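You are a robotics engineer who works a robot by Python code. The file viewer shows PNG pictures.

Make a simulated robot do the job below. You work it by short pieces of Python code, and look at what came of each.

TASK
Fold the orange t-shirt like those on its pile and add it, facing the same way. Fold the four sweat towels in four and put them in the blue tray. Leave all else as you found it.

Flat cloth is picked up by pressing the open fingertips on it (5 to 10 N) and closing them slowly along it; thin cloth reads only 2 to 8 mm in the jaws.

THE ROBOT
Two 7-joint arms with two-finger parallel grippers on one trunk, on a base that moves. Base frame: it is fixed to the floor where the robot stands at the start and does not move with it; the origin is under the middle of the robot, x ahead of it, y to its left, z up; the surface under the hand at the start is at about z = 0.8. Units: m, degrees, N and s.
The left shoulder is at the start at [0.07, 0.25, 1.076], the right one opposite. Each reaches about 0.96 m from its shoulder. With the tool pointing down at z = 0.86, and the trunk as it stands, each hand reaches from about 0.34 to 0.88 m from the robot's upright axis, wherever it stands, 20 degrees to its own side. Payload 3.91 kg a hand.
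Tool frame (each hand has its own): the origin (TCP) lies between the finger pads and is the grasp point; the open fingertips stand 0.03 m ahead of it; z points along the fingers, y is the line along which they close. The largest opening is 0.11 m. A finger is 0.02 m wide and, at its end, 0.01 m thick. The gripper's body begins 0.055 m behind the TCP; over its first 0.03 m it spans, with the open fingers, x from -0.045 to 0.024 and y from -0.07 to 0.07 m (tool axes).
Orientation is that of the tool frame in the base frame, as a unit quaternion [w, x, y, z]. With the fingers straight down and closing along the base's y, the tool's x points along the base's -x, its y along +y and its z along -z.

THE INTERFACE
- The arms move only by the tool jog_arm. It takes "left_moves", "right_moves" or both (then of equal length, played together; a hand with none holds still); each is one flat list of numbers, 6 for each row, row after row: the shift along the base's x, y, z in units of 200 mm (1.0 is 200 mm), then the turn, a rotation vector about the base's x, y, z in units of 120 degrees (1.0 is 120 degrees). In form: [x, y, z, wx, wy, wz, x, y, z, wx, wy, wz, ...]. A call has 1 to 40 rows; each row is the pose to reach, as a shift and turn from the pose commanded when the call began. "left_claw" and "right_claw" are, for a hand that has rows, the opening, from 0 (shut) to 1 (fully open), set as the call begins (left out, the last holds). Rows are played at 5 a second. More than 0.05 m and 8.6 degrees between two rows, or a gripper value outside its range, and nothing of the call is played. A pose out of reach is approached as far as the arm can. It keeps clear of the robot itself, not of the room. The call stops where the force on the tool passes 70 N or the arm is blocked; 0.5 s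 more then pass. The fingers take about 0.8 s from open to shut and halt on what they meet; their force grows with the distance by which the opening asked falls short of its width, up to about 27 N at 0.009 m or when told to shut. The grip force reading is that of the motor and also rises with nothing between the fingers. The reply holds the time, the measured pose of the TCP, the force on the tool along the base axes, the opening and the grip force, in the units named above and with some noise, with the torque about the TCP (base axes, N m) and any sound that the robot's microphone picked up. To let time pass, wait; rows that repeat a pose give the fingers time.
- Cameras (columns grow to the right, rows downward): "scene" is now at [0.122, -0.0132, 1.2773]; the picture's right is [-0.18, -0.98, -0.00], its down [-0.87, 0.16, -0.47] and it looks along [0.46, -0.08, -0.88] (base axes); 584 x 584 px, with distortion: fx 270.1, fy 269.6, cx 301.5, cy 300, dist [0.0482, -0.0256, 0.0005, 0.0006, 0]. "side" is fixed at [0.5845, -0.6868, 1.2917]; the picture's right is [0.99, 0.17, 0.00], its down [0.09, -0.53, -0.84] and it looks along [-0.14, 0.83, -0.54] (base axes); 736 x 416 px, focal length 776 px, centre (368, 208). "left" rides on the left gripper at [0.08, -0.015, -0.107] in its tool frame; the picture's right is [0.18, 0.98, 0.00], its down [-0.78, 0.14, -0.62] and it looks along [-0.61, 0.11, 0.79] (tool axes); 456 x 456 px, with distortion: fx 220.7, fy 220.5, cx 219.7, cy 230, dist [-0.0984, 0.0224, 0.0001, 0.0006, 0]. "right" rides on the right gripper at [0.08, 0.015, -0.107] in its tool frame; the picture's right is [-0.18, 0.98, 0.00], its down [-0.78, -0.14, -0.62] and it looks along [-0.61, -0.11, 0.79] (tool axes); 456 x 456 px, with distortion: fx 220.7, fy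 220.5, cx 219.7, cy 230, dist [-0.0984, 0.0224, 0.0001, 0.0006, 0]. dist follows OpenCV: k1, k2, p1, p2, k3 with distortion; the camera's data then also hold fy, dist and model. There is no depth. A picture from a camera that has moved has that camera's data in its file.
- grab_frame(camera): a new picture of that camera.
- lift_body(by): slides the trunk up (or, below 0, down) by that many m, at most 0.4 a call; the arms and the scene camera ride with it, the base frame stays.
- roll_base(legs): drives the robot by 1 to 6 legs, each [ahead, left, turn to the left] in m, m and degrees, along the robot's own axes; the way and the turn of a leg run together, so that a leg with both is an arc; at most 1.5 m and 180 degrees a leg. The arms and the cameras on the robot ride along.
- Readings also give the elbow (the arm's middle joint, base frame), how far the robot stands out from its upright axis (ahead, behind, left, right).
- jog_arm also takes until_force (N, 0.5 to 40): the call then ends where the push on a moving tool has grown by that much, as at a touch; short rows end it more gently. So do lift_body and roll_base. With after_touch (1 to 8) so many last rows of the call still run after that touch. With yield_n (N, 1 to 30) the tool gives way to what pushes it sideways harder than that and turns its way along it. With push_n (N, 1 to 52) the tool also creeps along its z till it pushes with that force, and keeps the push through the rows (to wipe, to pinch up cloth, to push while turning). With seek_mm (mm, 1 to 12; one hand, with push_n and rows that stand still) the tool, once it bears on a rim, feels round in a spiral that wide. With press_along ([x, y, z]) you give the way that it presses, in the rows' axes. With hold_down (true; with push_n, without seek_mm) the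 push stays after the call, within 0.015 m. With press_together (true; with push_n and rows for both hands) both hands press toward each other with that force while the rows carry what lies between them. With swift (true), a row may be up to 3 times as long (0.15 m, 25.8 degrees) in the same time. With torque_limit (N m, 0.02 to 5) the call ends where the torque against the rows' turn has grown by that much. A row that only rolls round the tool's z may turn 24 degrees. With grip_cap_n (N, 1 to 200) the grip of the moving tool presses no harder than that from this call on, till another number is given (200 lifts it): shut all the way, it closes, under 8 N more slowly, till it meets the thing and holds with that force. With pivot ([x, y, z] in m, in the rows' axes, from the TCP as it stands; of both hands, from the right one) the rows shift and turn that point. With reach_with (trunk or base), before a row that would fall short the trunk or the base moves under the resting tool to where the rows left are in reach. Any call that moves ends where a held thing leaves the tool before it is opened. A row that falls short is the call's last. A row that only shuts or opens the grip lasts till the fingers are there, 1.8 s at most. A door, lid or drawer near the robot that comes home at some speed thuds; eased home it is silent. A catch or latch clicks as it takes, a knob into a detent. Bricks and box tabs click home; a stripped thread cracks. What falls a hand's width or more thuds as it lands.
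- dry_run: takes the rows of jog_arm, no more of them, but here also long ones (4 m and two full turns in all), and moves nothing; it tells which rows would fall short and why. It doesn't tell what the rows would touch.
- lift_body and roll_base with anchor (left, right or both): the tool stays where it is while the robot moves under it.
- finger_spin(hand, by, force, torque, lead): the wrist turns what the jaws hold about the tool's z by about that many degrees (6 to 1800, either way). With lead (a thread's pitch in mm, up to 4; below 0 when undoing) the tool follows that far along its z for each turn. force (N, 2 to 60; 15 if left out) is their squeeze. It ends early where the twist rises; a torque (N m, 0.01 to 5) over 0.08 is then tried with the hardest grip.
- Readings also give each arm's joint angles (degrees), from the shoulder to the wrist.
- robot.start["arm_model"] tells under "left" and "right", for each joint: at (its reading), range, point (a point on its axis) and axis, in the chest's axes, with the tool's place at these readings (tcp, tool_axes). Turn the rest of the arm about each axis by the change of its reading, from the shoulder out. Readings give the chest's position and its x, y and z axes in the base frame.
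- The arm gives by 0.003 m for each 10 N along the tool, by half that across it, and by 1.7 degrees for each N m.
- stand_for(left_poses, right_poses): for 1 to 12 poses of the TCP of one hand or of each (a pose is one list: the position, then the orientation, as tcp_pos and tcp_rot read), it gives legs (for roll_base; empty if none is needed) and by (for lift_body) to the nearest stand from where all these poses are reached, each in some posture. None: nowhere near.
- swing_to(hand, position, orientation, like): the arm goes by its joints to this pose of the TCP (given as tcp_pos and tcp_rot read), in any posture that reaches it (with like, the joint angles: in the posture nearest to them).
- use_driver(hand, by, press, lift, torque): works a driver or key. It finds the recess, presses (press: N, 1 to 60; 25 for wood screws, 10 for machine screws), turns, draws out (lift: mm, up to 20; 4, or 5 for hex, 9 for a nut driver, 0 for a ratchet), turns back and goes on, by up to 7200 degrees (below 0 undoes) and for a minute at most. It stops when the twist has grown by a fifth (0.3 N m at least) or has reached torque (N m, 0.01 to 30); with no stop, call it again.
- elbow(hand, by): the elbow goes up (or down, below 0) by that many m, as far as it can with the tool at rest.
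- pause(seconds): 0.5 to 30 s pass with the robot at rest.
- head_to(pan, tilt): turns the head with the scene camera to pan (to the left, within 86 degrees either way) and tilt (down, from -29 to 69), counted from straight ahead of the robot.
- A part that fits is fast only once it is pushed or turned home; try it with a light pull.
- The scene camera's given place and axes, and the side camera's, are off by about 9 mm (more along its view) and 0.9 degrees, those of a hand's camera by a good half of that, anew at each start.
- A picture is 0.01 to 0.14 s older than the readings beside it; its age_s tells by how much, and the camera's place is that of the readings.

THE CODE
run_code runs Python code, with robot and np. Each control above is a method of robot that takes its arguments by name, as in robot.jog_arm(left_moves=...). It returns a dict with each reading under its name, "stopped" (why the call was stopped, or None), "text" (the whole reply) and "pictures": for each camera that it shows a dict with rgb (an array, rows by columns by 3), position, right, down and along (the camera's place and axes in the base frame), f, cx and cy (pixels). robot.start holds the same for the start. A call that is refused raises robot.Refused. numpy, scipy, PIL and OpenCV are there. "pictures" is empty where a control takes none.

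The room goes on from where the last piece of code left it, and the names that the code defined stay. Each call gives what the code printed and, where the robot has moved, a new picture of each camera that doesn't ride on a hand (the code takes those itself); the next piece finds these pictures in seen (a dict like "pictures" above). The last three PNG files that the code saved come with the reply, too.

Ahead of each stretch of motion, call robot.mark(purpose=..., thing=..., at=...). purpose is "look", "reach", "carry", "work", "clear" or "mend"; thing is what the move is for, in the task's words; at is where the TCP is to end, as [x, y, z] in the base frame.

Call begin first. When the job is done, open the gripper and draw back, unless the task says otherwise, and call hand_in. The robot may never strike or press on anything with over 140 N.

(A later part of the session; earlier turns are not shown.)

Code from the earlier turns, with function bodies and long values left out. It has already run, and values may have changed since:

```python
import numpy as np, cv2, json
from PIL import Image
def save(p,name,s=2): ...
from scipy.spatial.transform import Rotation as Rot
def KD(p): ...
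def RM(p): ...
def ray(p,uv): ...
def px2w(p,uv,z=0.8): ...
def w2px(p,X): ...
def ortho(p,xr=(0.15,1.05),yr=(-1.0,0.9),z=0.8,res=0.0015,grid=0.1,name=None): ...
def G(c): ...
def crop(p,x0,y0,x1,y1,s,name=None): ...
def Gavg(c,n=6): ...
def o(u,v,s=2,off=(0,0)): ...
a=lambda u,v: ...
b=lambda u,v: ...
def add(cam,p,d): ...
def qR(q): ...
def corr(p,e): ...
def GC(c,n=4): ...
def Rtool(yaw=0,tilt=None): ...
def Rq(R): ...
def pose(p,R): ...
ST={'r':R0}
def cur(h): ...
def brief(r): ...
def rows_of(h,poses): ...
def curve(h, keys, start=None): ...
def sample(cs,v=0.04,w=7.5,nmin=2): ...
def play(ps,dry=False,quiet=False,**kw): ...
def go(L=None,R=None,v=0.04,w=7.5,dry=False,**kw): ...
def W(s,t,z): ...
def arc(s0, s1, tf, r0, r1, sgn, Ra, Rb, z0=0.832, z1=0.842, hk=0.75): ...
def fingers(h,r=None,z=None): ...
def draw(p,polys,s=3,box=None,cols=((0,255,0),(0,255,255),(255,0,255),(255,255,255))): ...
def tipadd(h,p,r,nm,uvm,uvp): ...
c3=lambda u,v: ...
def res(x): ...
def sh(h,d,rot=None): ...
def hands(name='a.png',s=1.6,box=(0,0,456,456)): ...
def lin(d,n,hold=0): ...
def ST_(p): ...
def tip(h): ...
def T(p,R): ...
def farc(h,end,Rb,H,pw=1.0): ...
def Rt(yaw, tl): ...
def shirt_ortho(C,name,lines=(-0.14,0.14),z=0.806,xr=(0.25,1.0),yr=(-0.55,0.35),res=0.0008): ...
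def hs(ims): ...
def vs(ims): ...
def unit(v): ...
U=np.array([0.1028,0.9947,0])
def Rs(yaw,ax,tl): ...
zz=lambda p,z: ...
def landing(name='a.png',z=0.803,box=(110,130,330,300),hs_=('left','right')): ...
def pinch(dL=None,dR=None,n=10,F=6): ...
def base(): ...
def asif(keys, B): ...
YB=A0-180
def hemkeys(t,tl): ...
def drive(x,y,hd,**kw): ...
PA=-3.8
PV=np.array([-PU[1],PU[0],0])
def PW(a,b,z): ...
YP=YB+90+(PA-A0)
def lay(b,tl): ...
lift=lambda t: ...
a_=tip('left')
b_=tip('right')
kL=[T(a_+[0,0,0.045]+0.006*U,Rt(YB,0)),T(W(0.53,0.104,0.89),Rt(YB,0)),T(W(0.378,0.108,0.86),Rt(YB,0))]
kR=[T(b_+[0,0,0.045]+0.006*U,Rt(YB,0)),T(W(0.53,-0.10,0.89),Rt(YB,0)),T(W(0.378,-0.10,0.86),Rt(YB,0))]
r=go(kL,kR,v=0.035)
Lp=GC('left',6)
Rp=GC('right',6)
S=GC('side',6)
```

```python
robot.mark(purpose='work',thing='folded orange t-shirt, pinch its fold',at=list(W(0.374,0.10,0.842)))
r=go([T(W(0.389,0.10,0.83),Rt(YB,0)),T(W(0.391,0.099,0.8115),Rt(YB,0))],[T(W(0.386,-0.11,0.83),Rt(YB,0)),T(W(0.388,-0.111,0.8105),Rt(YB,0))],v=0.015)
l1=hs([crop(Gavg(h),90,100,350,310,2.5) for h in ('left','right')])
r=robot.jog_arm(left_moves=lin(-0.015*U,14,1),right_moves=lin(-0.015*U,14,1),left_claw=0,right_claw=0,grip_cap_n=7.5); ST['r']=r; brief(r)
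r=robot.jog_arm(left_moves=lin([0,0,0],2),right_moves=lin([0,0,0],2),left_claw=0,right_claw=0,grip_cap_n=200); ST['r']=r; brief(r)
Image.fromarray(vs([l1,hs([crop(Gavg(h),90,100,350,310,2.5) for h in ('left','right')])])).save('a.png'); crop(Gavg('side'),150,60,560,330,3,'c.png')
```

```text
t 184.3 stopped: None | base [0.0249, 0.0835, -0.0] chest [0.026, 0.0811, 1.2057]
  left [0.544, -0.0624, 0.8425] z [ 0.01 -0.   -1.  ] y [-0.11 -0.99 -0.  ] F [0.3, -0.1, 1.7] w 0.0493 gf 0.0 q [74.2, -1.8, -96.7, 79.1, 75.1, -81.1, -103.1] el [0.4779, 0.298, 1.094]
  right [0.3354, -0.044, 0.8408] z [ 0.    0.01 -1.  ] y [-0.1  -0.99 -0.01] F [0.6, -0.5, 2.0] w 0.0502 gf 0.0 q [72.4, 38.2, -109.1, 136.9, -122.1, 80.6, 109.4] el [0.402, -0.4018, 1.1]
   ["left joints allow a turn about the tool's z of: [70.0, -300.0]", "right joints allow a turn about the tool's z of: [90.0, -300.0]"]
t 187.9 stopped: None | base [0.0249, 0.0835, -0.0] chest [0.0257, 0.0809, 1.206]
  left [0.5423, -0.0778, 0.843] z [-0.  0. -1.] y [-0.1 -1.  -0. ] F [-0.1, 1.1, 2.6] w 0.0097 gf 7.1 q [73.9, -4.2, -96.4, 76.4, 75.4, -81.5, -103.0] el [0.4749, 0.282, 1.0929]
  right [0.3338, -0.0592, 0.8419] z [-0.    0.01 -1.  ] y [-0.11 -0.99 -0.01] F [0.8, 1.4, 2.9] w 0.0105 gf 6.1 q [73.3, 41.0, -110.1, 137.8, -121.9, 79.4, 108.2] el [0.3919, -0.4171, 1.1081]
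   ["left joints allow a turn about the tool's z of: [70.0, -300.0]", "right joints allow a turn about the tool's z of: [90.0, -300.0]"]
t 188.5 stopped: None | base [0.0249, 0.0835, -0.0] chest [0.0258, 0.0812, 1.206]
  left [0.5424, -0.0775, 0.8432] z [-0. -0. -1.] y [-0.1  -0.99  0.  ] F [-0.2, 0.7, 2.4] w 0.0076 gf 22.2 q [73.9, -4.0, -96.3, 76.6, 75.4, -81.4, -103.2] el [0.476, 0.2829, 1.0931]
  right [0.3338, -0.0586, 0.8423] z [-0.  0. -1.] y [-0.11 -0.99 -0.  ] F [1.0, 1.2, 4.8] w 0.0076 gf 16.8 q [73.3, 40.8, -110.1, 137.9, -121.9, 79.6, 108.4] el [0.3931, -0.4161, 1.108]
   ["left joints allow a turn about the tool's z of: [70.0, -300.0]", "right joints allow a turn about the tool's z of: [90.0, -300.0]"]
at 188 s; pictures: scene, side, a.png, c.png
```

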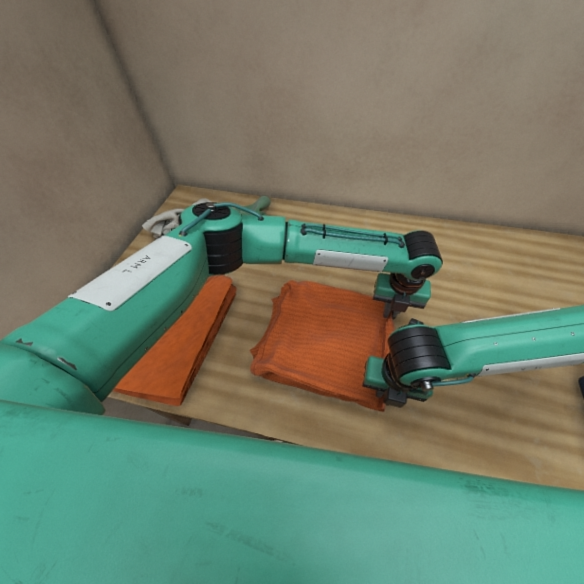

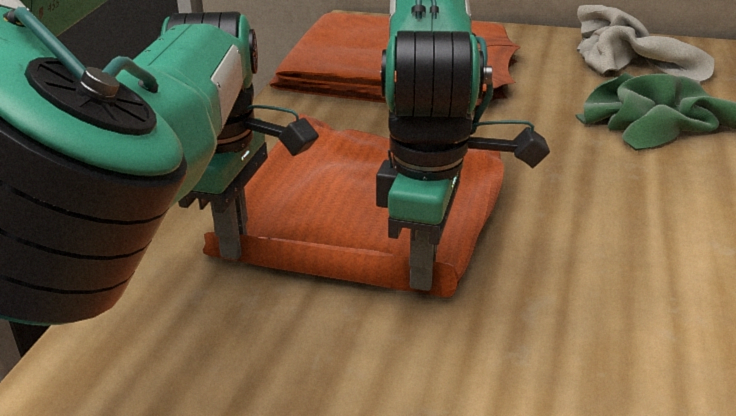

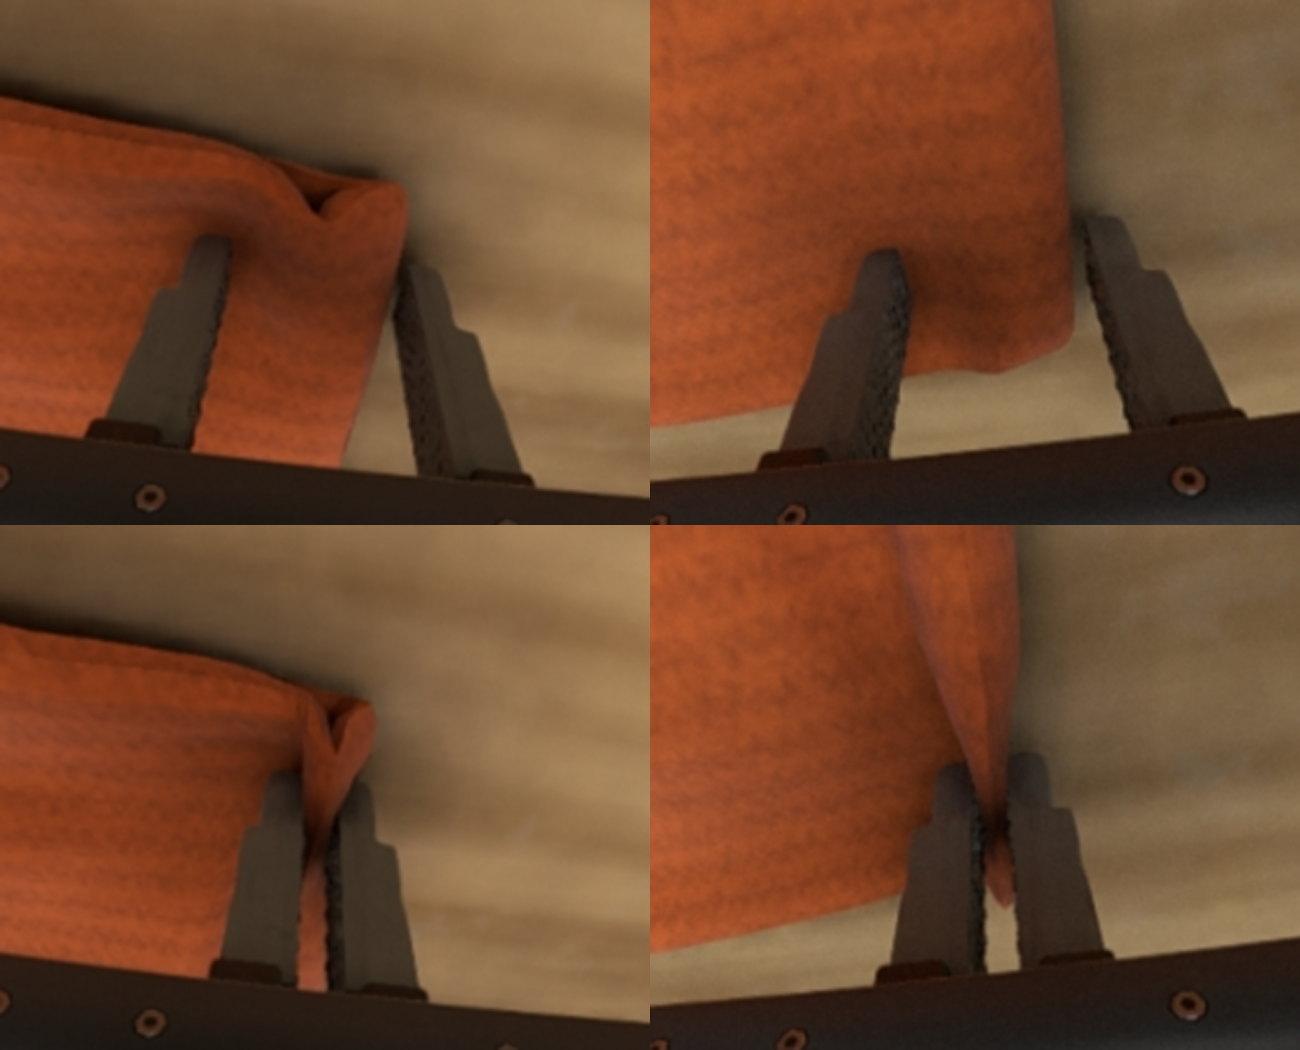

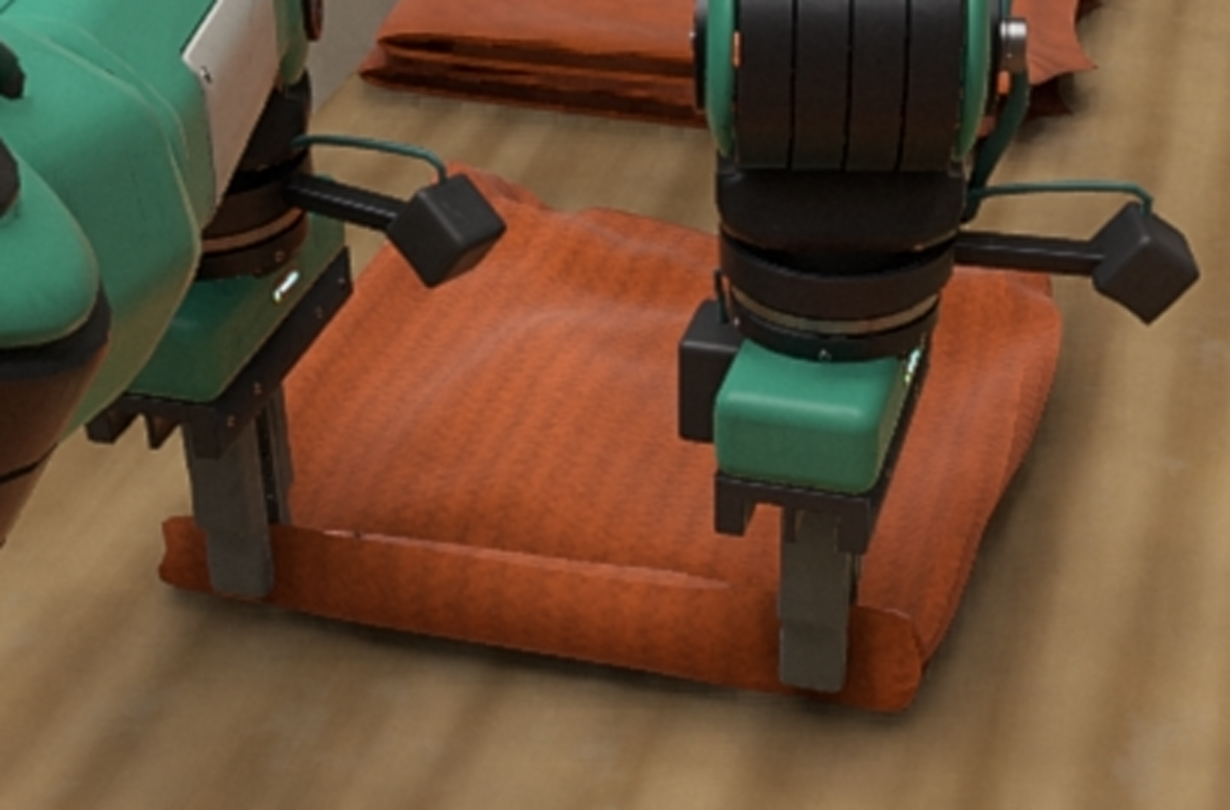

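```python
bL,bR=0.105,-0.105
def lay(b,t0=25,t1=35):
    pts=[(0.372,1.19),(0.36,1.155),(0.305,1.12),(0.25,1.08),(0.17,1.01),(0.09,0.93),(0.028,0.862)]
    return [T(PW(a,b,z),Rs(YP,PV,-(t0+(t1-t0)*i/6))) for i,(a,z) in enumerate(pts)]
lift=lambda t:[T(W(0.385,t,0.88),Rt(YB,0)),T(W(0.47,t,1.03),Rt(YB,0)),T(W(0.58,t,1.19),Rt(YB,0))]
def elb(B,key):
    p,R=key; w=p-0.19*R.apply([0,0,1]); s=np.array([B[0],B[1],1.206+(B[3] if len(B)>3 else 0)])+Rot.from_euler('z',B[2],degrees=True).apply([0.07,0.25,0])
    d=np.linalg.norm(w-s); e=unit(w-s); a=(0.401**2-0.37**2+d*d)/(2*d); rr=np.sqrt(max(0,0.401**2-a*a)); n=unit(np.cross([0,0,1],e)); E=s+a*e+rr*n
    return round(d,3), round(0.805-0.088*E[0]-E[1]-0.07,3)
go(lift(0.099),lift(-0.111),v=0.1,w=20,dry=True)
for B in ((-0.08,0.06,25),(-0.10,0.04,28),(-0.06,0.03,30),(-0.13,0.08,25)):
  for t0,t1 in ((35,20),(45,35)):
    K=lay(bL,t0,t1); print(B,t0,t1,[elb(B,k) for k in (K[0],K[3],K[5],K[6])])
    go(lift(0.099)+asif(K,B),lift(-0.111)+asif(lay(bR,t0,t1),B),v=0.1,w=20,dry=True)
```

```text
DRY 7 every row is in reach
(-0.08, 0.06, 25) 35 20 [(np.float64(0.726), np.float64(0.141)), (np.float64(0.626), np.float64(0.063)), (np.float64(0.51), np.float64(0.03)), (np.float64(0.484), np.float64(0.035))]
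DRY 17 every row is in reach
(-0.08, 0.06, 25) 45 35 [(np.float64(0.695), np.float64(0.109)), (np.float64(0.589), np.float64(0.047)), (np.float64(0.479), np.float64(0.031)), (np.float64(0.459), np.float64(0.045))]
DRY 17 every row is in reach
(-0.1, 0.04, 28) 35 20 [(np.float64(0.765), np.float64(0.225)), (np.float64(0.665), np.float64(0.103)), (np.float64(0.55), np.float64(0.058)), (np.float64(0.523), np.float64(0.06))]
DRY 17 every row is in reach
(-0.1, 0.04, 28) 45 35 [(np.float64(0.734), np.float64(0.166)), (np.float64(0.629), np.float64(0.082)), (np.float64(0.519), np.float64(0.056)), (np.float64(0.496), np.float64(0.066))]
DRY 17 every row is in reach
(-0.06, 0.03, 30) 35 20 [(np.float64(0.742), np.float64(0.182)), (np.float64(0.644), np.float64(0.096)), (np.float64(0.532), np.float64(0.064)), (np.float64(0.508), np.float64(0.07))]
DRY 17 every row is in reach
(-0.06, 0.03, 30) 45 35 [(np.float64(0.712), np.float64(0.146)), (np.float64(0.609), np.float64(0.08)), (np.float64(0.503), np.float64(0.067)), (np.float64(0.484), np.float64(0.081))]
DRY 17 every row is in reach
(-0.13, 0.08, 25) 35 20 [(np.float64(0.764), np.float64(0.203)), (np.float64(0.662), np.float64(0.074)), (np.float64(0.541), np.float64(0.021)), (np.float64(0.511), np.float64(0.02))]
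DRY 17 every row is in reach
(-0.13, 0.08, 25) 45 35 [(np.float64(0.733), np.float64(0.141)), (np.float64(0.625), np.float64(0.051)), (np.float64(0.507), np.float64(0.016)), (np.float64(0.482), np.float64(0.022))]
DRY 17 every row is in reach
at 188 s; pictures: scene, side
```

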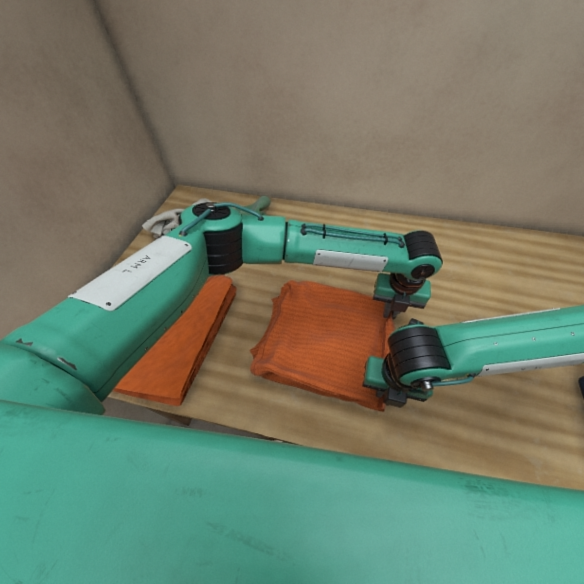

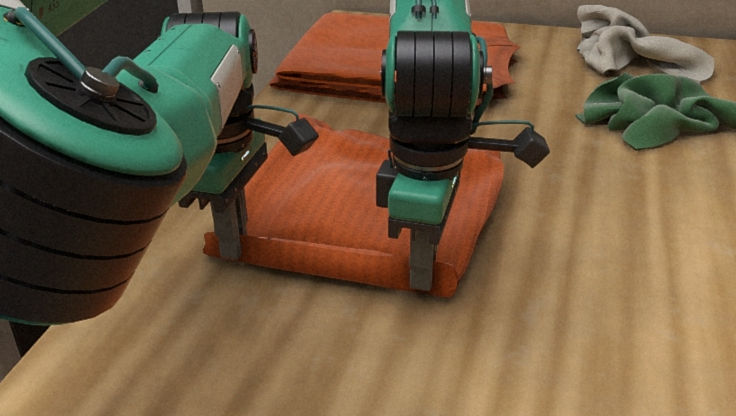

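```python
robot.mark(purpose='carry',thing='folded orange t-shirt, onto its pile',at=list(PW(0.01,0.105,0.885)))
r=go(lift(0.10),lift(-0.112),v=0.024)
save(Gavg('side'),'c.png',2); hands('a.png')
```

```text
t 193.8 stopped: None | base [0.0249, 0.0835, -0.0] chest [0.0262, 0.0817, 1.2066]
  left [0.5648, 0.1256, 1.2187] z [-0.   -0.01 -1.  ] y [-0.1  -0.99  0.01] F [-0.9, 0.4, -1.1] w 0.0073 gf 21.3 q [107.7, 23.1, -82.5, 95.0, 108.0, -102.2, -110.7] el [0.4519, 0.469, 1.323]
  right [0.3541, 0.1465, 1.2176] z [ 0.01  0.   -1.  ] y [-0.1 -1.  -0. ] F [1.2, 0.1, -1.4] w 0.0076 gf 16.5 q [108.8, 6.9, -72.8, 114.0, -65.2, 99.2, 117.5] el [0.4699, -0.1981, 1.34]
   ["left joints allow a turn about the tool's z of: [60.0, -320.0]", "right joints allow a turn about the tool's z of: [110.0, -290.0]"]
at 195 s; pictures: scene, side, c.png, a.png
```

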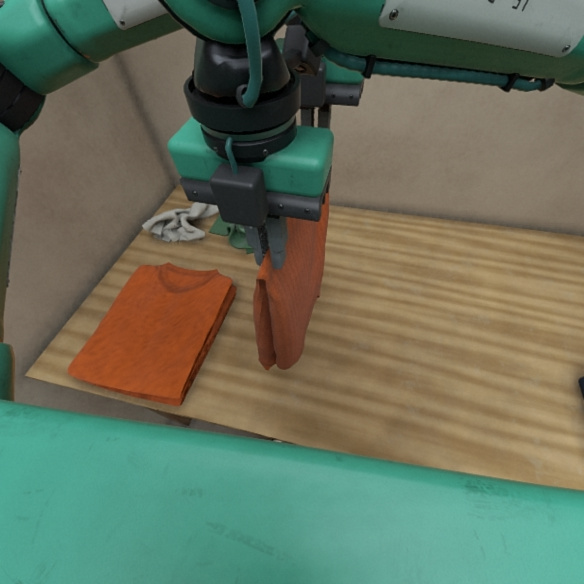

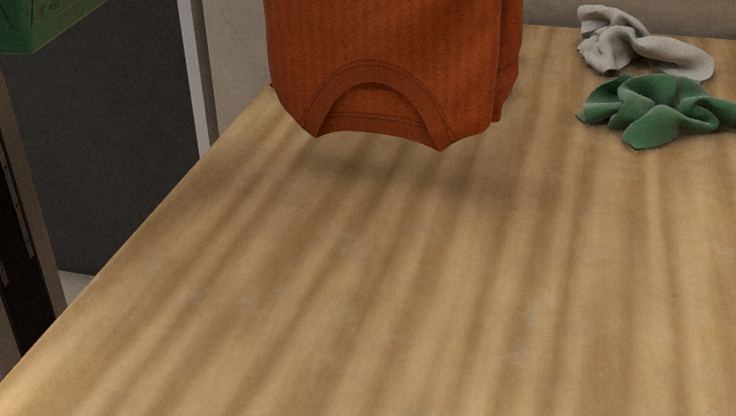

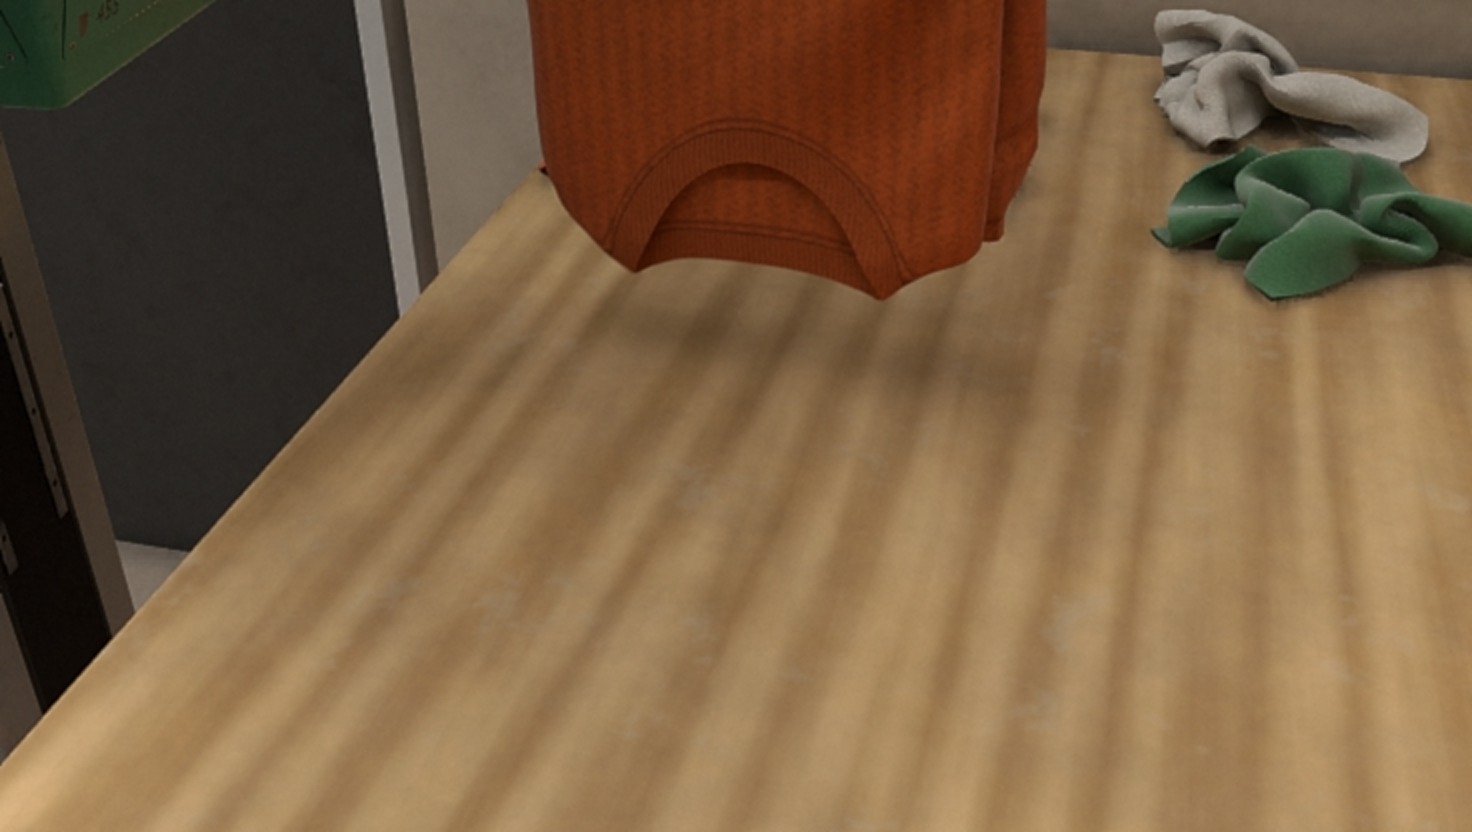

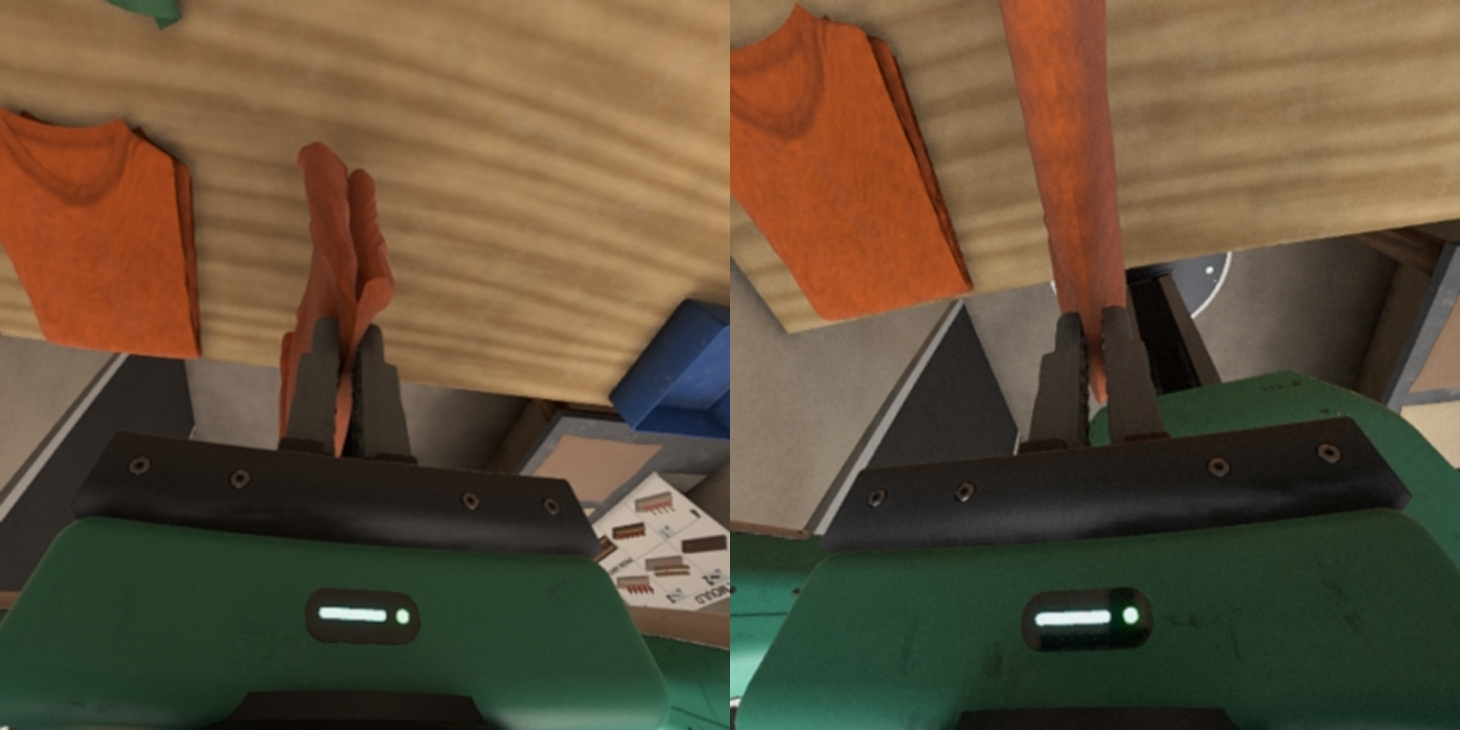

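```python
S=GC('side')
def hit_plane(p,uv,P0,n):
    d=ray(p,uv); o_=np.array(p['position']); return o_+d*(((np.array(P0)-o_)@n)/(d@n))[:,None]
print(hit_plane(S,[(318,136),(441,150)],W(0.565,0,0),U).round(3), tip('left'),tip('right'))
r=drive(-0.07,0.02,30,anchor='both')
r=robot.head_to(pan=8,tilt=50); ST['r']=r
def pair_curve(c0,ang0,c1,ang1,tl0,tl1,half=0.106,bulge=None):
    # both hands carry the fold line: centre c, direction ang (right->left), tilt about it
    def mk(sg):
        def c(x):
            x=np.atleast_1d(x); P_=[];R_=[]
            for u in x:
                cen=np.array(c0)+(np.array(c1)-c0)*u
                if bulge is not None: cen=cen+np.array(bulge)*4*u*(1-u)
                an=ang0+(ang1-ang0)*u; d=np.array([np.cos(np.radians(an)),np.sin(np.radians(an)),0])
                R=Rs(an-180,d,-(tl0+(tl1-tl0)*u)); P_.append(cen+sg*half*d-R.apply([0,0,0.03])); R_.append(R)
            return np.array(P_),Rot.concatenate(R_)
        return c
    return {'left':mk(1),'right':mk(-1)}
c0=(tip('left')+tip('right'))/2; dd=tip('left')-tip('right'); an0=np.degrees(np.arctan2(dd[1],dd[0])); print(an0,np.linalg.norm(dd))
ps=sample(pair_curve(c0,an0,PW(0.372,0,1.195),PA+90,0,38,bulge=[-0.04,0.02,0.005]),v=0.03,w=5)
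p2=sample({'left':curve('left',lay(0.106,38,38)[1:],ps['left'][-1]),'right':curve('right',lay(-0.106,38,38)[1:],ps['right'][-1])})
play({h:ps[h]+p2[h] for h in ps},dry=True)
```

```text
[[0.388 0.129 0.856]
 [0.537 0.113 0.857]] [0.56473092 0.12542335 1.1887006 ] [0.35428268 0.1465511  1.1876006 ]
t 199.7 stopped: None | base [-0.0735, 0.0231, 30.2] chest [-0.0682, 0.0182, 1.2057]
  left [0.5658, 0.1242, 1.2185] z [-0. -0. -1.] y [-0.1  -0.99  0.  ] F [-1.8, 0.5, -1.1] w 0.0073 gf 21.9 q [108.2, -21.7, -83.1, 37.8, 100.6, -103.1, -153.9] el [0.248, 0.2971, 1.3209]
  right [0.3552, 0.1456, 1.2174] z [ 0.  0. -1.] y [-0.1 -1.  -0. ] F [2.2, 0.0, -0.8] w 0.0076 gf 16.0 q [106.8, 33.8, -75.6, 116.6, -66.3, 104.2, 123.0] el [0.5011, -0.1801, 1.3091]
-5.761955630098148 0.2113659476202422
DRY 37 every row is in reach
at 201 s; pictures: scene, side
```

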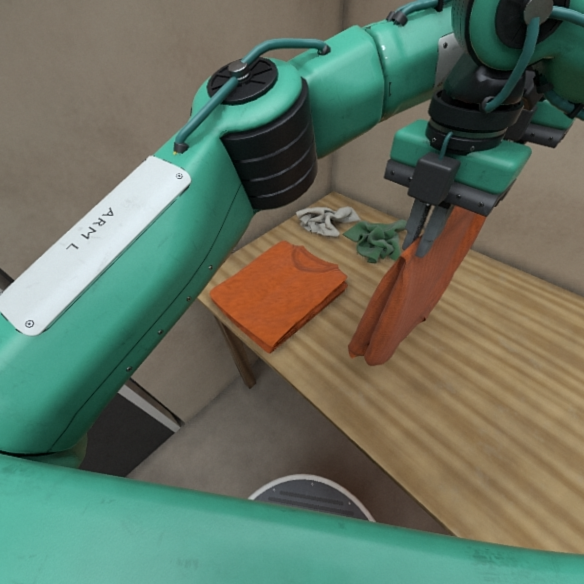

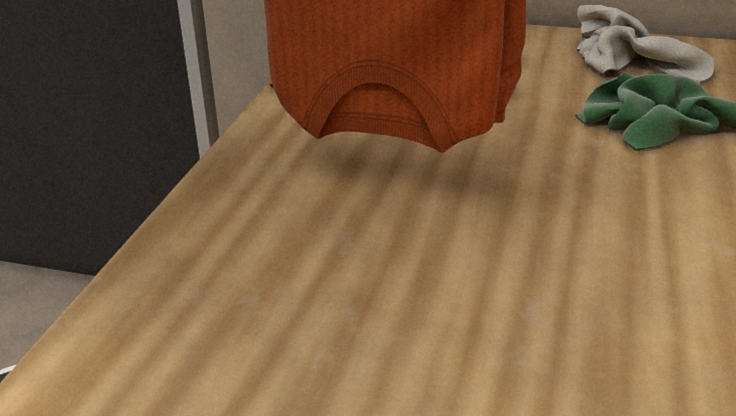

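```python
ps=sample(pair_curve(c0,an0,PW(0.358,-0.002,1.192),PA+90,0,38,bulge=[-0.04,0.02,0.005]),v=0.026,w=4.5)
r=play(ps)
crop(Gavg('side'),250,0,736,200,3,'c.png'); hands('a.png')
```

```text
t 206.4 stopped: None | base [-0.0734, 0.0232, 30.2] chest [-0.0682, 0.0199, 1.2064]
  left [0.6222, 0.5853, 1.2156] z [ 0.61 -0.04 -0.79] y [ 0.79 -0.06  0.61] F [-0.2, -1.0, 0.2] w 0.0071 gf 20.5 q [99.3, 17.0, -80.0, 42.4, 92.0, -67.6, -98.5] el [0.148, 0.5451, 1.272]
  right [0.6074, 0.3741, 1.2153] z [ 0.61 -0.04 -0.79] y [ 0.79 -0.06  0.61] F [0.5, 1.2, -0.9] w 0.0071 gf 15.5 q [117.3, 2.6, -112.6, 62.5, -94.3, 84.6, 0.3] el [0.4259, 0.0149, 1.3818]
   ["left joints allow a turn about the tool's z of: [70.0, -270.0]", "right joints allow a turn about the tool's z of: [170.0, -170.0]"]
at 207 s; pictures: scene, side, c.png, a.png
```

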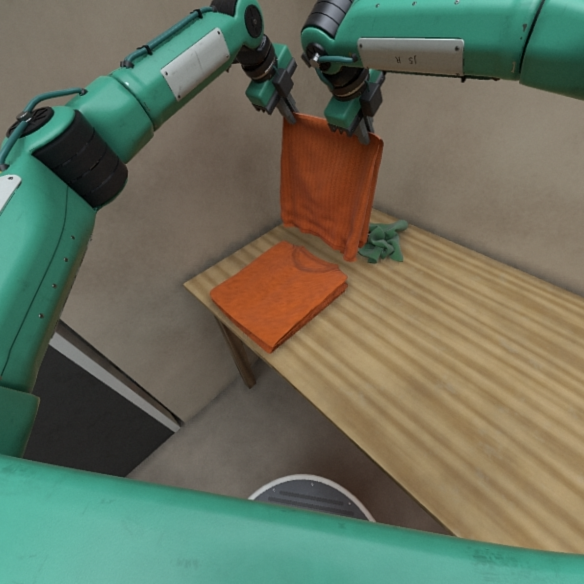

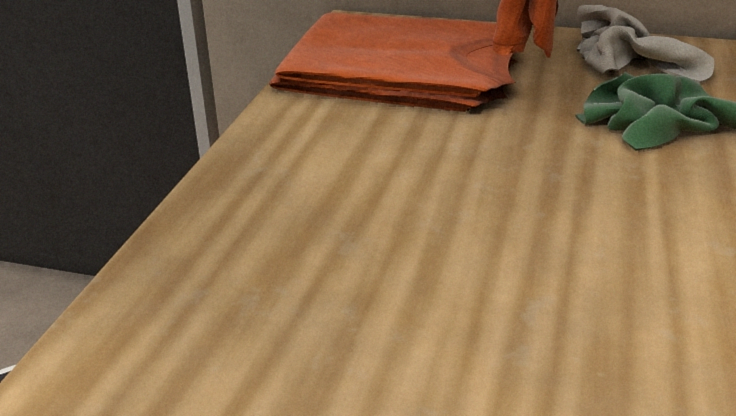

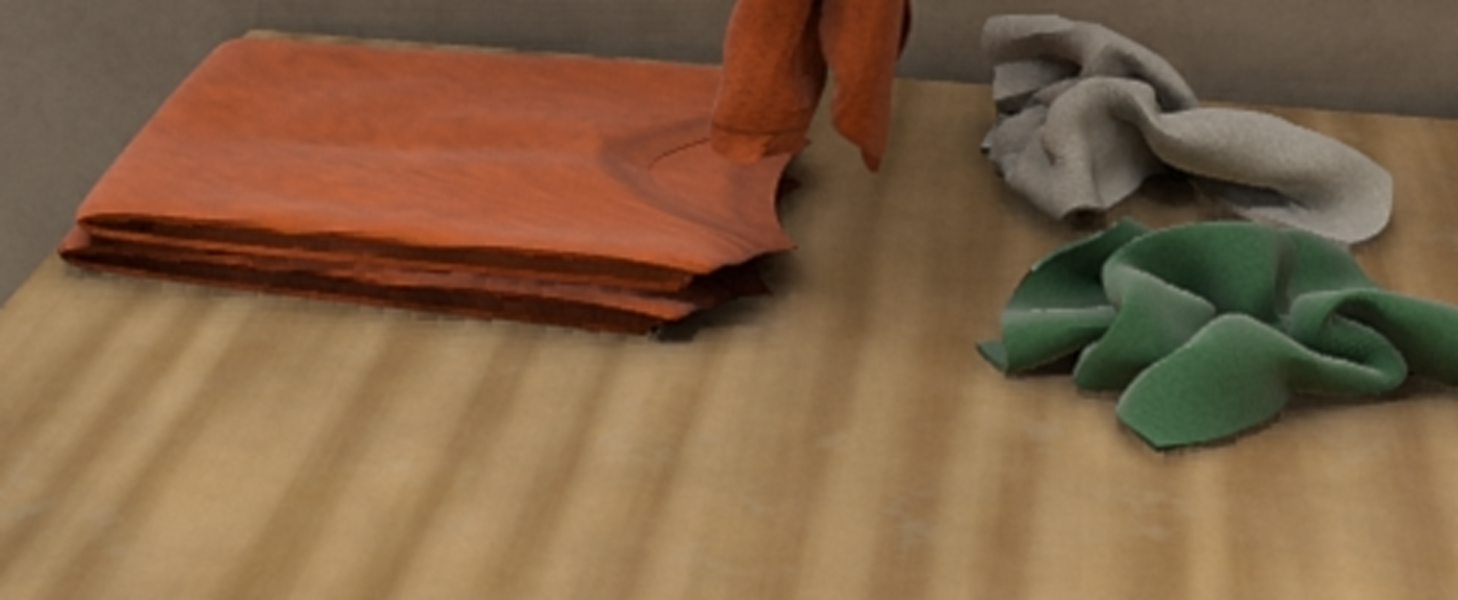

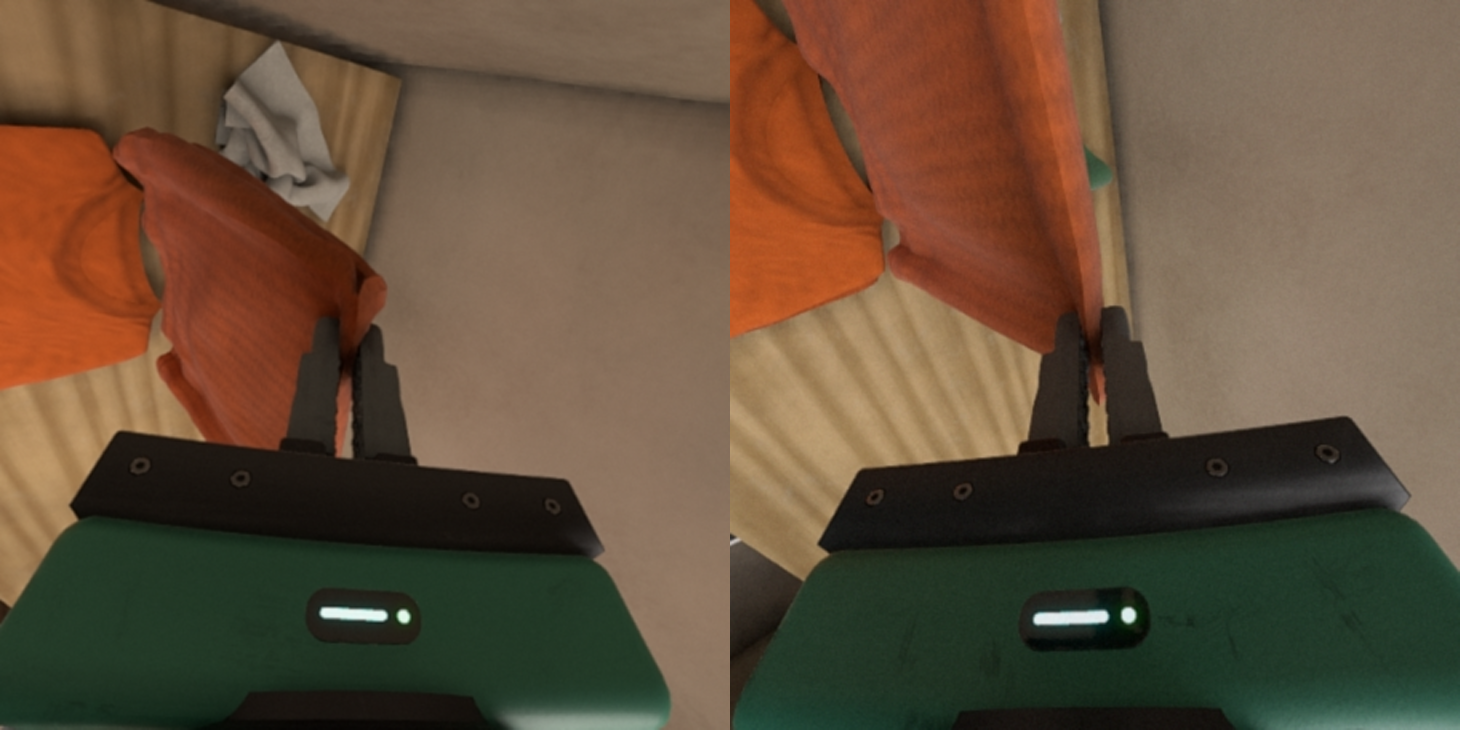

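```python
pts=[(0.385,1.18),(0.38,1.15),(0.333,1.125),(0.26,1.085),(0.168,1.008),(0.09,0.932),(0.04,0.875)]
K=lambda b:[T(PW(a,b-0.002,z),Rs(YP,PV,-38)) for a,z in pts]
rr_=go(K(0.106),K(-0.106),dry=True)
if 'every row is in reach' in rr_['text']:
    r=go(K(0.106)[:5],K(-0.106)[:5],v=0.018)
    crop(Gavg('side'),250,0,736,200,3,'c.png'); hands('a.png')
```

```text
DRY 15 every row is in reach
t 212.2 stopped: None | base [-0.0734, 0.0232, 30.2] chest [-0.069, 0.0201, 1.2061]
  left [0.4323, 0.5969, 1.0313] z [ 0.62 -0.04 -0.79] y [ 0.79 -0.04  0.62] F [0.3, -0.6, 0.5] w 0.0071 gf 20.7 q [85.6, 51.0, -87.2, 93.2, 80.1, -51.9, -78.6] el [-0.0518, 0.6611, 1.1861]
  right [0.4192, 0.3854, 1.032] z [ 0.61 -0.04 -0.79] y [ 0.79 -0.05  0.61] F [0.5, 1.1, -0.8] w 0.0071 gf 15.9 q [109.4, -5.1, -115.5, 87.1, -100.8, 85.4, 35.1] el [0.415, 0.0699, 1.3291]
   ["left joints allow a turn about the tool's z of: [90.0, -250.0]", "right joints allow a turn about the tool's z of: [140.0, -200.0]"]
at 213 s; pictures: scene, side, c.png, a.png
```

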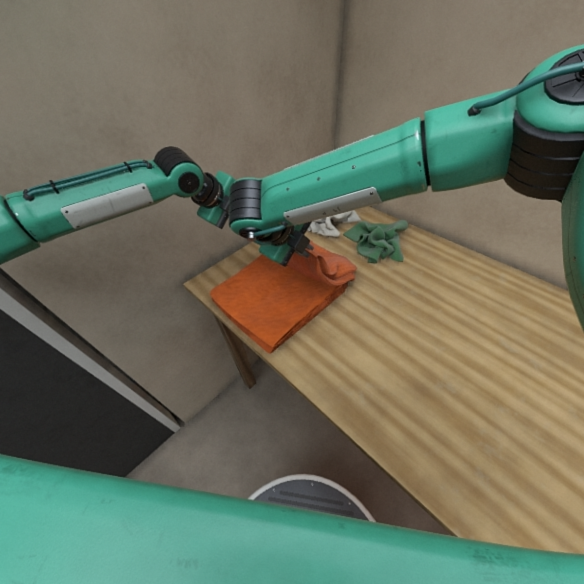

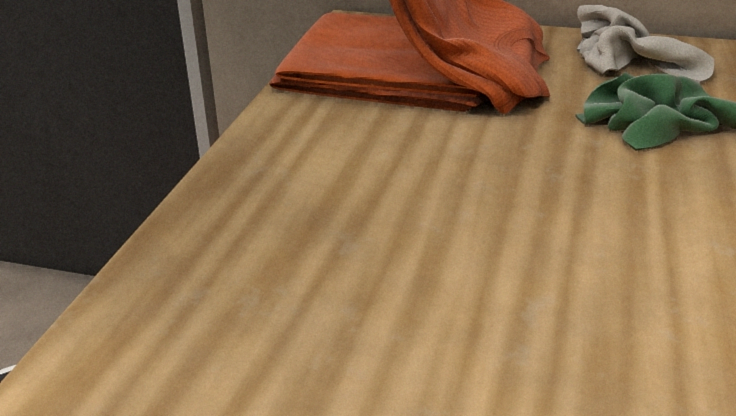

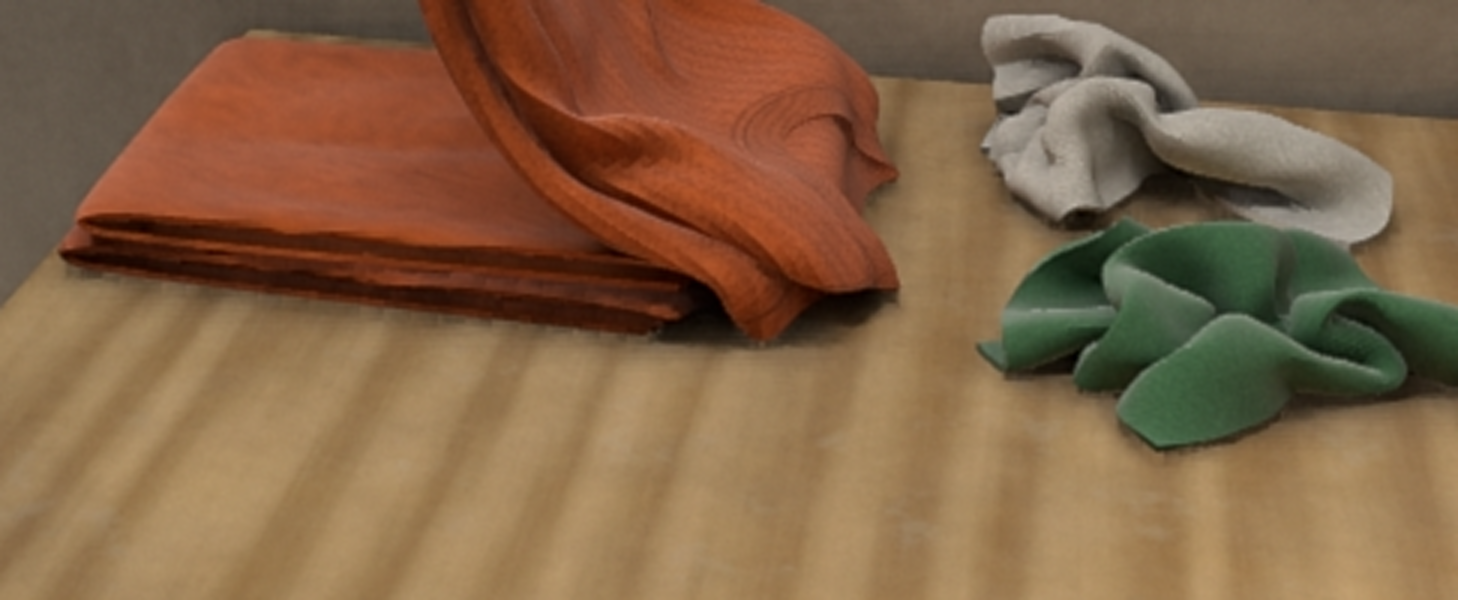

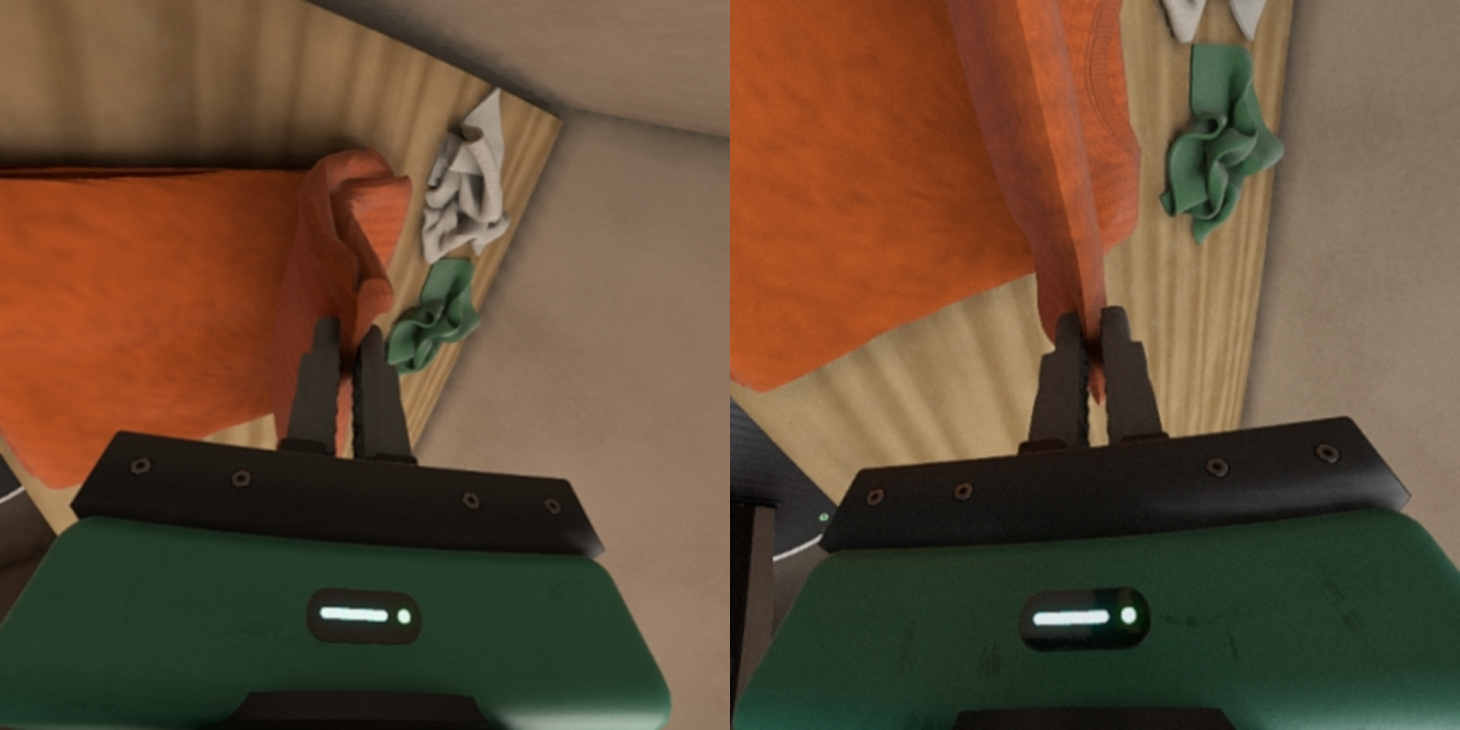

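```python
pts2=[(0.085,0.935),(0.03,0.868)]
K2=lambda b:[T(PW(a,b-0.002,z),Rs(YP,PV,-38)) for a,z in pts2]
r=go(K2(0.106),K2(-0.106),v=0.018)
crop(Gavg('side'),230,0,630,160,3.6,'c.png'); hands('a.png'); crop(Gavg('scene'),170,190,400,390,5,'b.png')
```

```text
t 216.7 stopped: None | base [-0.0734, 0.0232, 30.2] chest [-0.0694, 0.0199, 1.2061]
  left [0.2952, 0.606, 0.8919] z [ 0.62 -0.04 -0.79] y [ 0.79 -0.06  0.62] F [0.4, -0.4, 0.9] w 0.0071 gf 20.8 q [72.2, 67.4, -93.1, 106.9, 68.8, -35.8, -77.1] el [-0.173, 0.665, 1.1521]
  right [0.2809, 0.3939, 0.8916] z [ 0.62 -0.04 -0.78] y [ 0.78 -0.05  0.62] F [0.9, 0.5, -0.3] w 0.0071 gf 15.5 q [91.5, -17.5, -116.5, 86.4, -112.2, 92.5, 52.1] el [0.3719, 0.1428, 1.207]
   ["left joints allow a turn about the tool's z of: [100.0, -260.0]", "right joints allow a turn about the tool's z of: [140.0, -220.0]"]
at 217 s; pictures: scene, side, c.png, a.png, b.png
```

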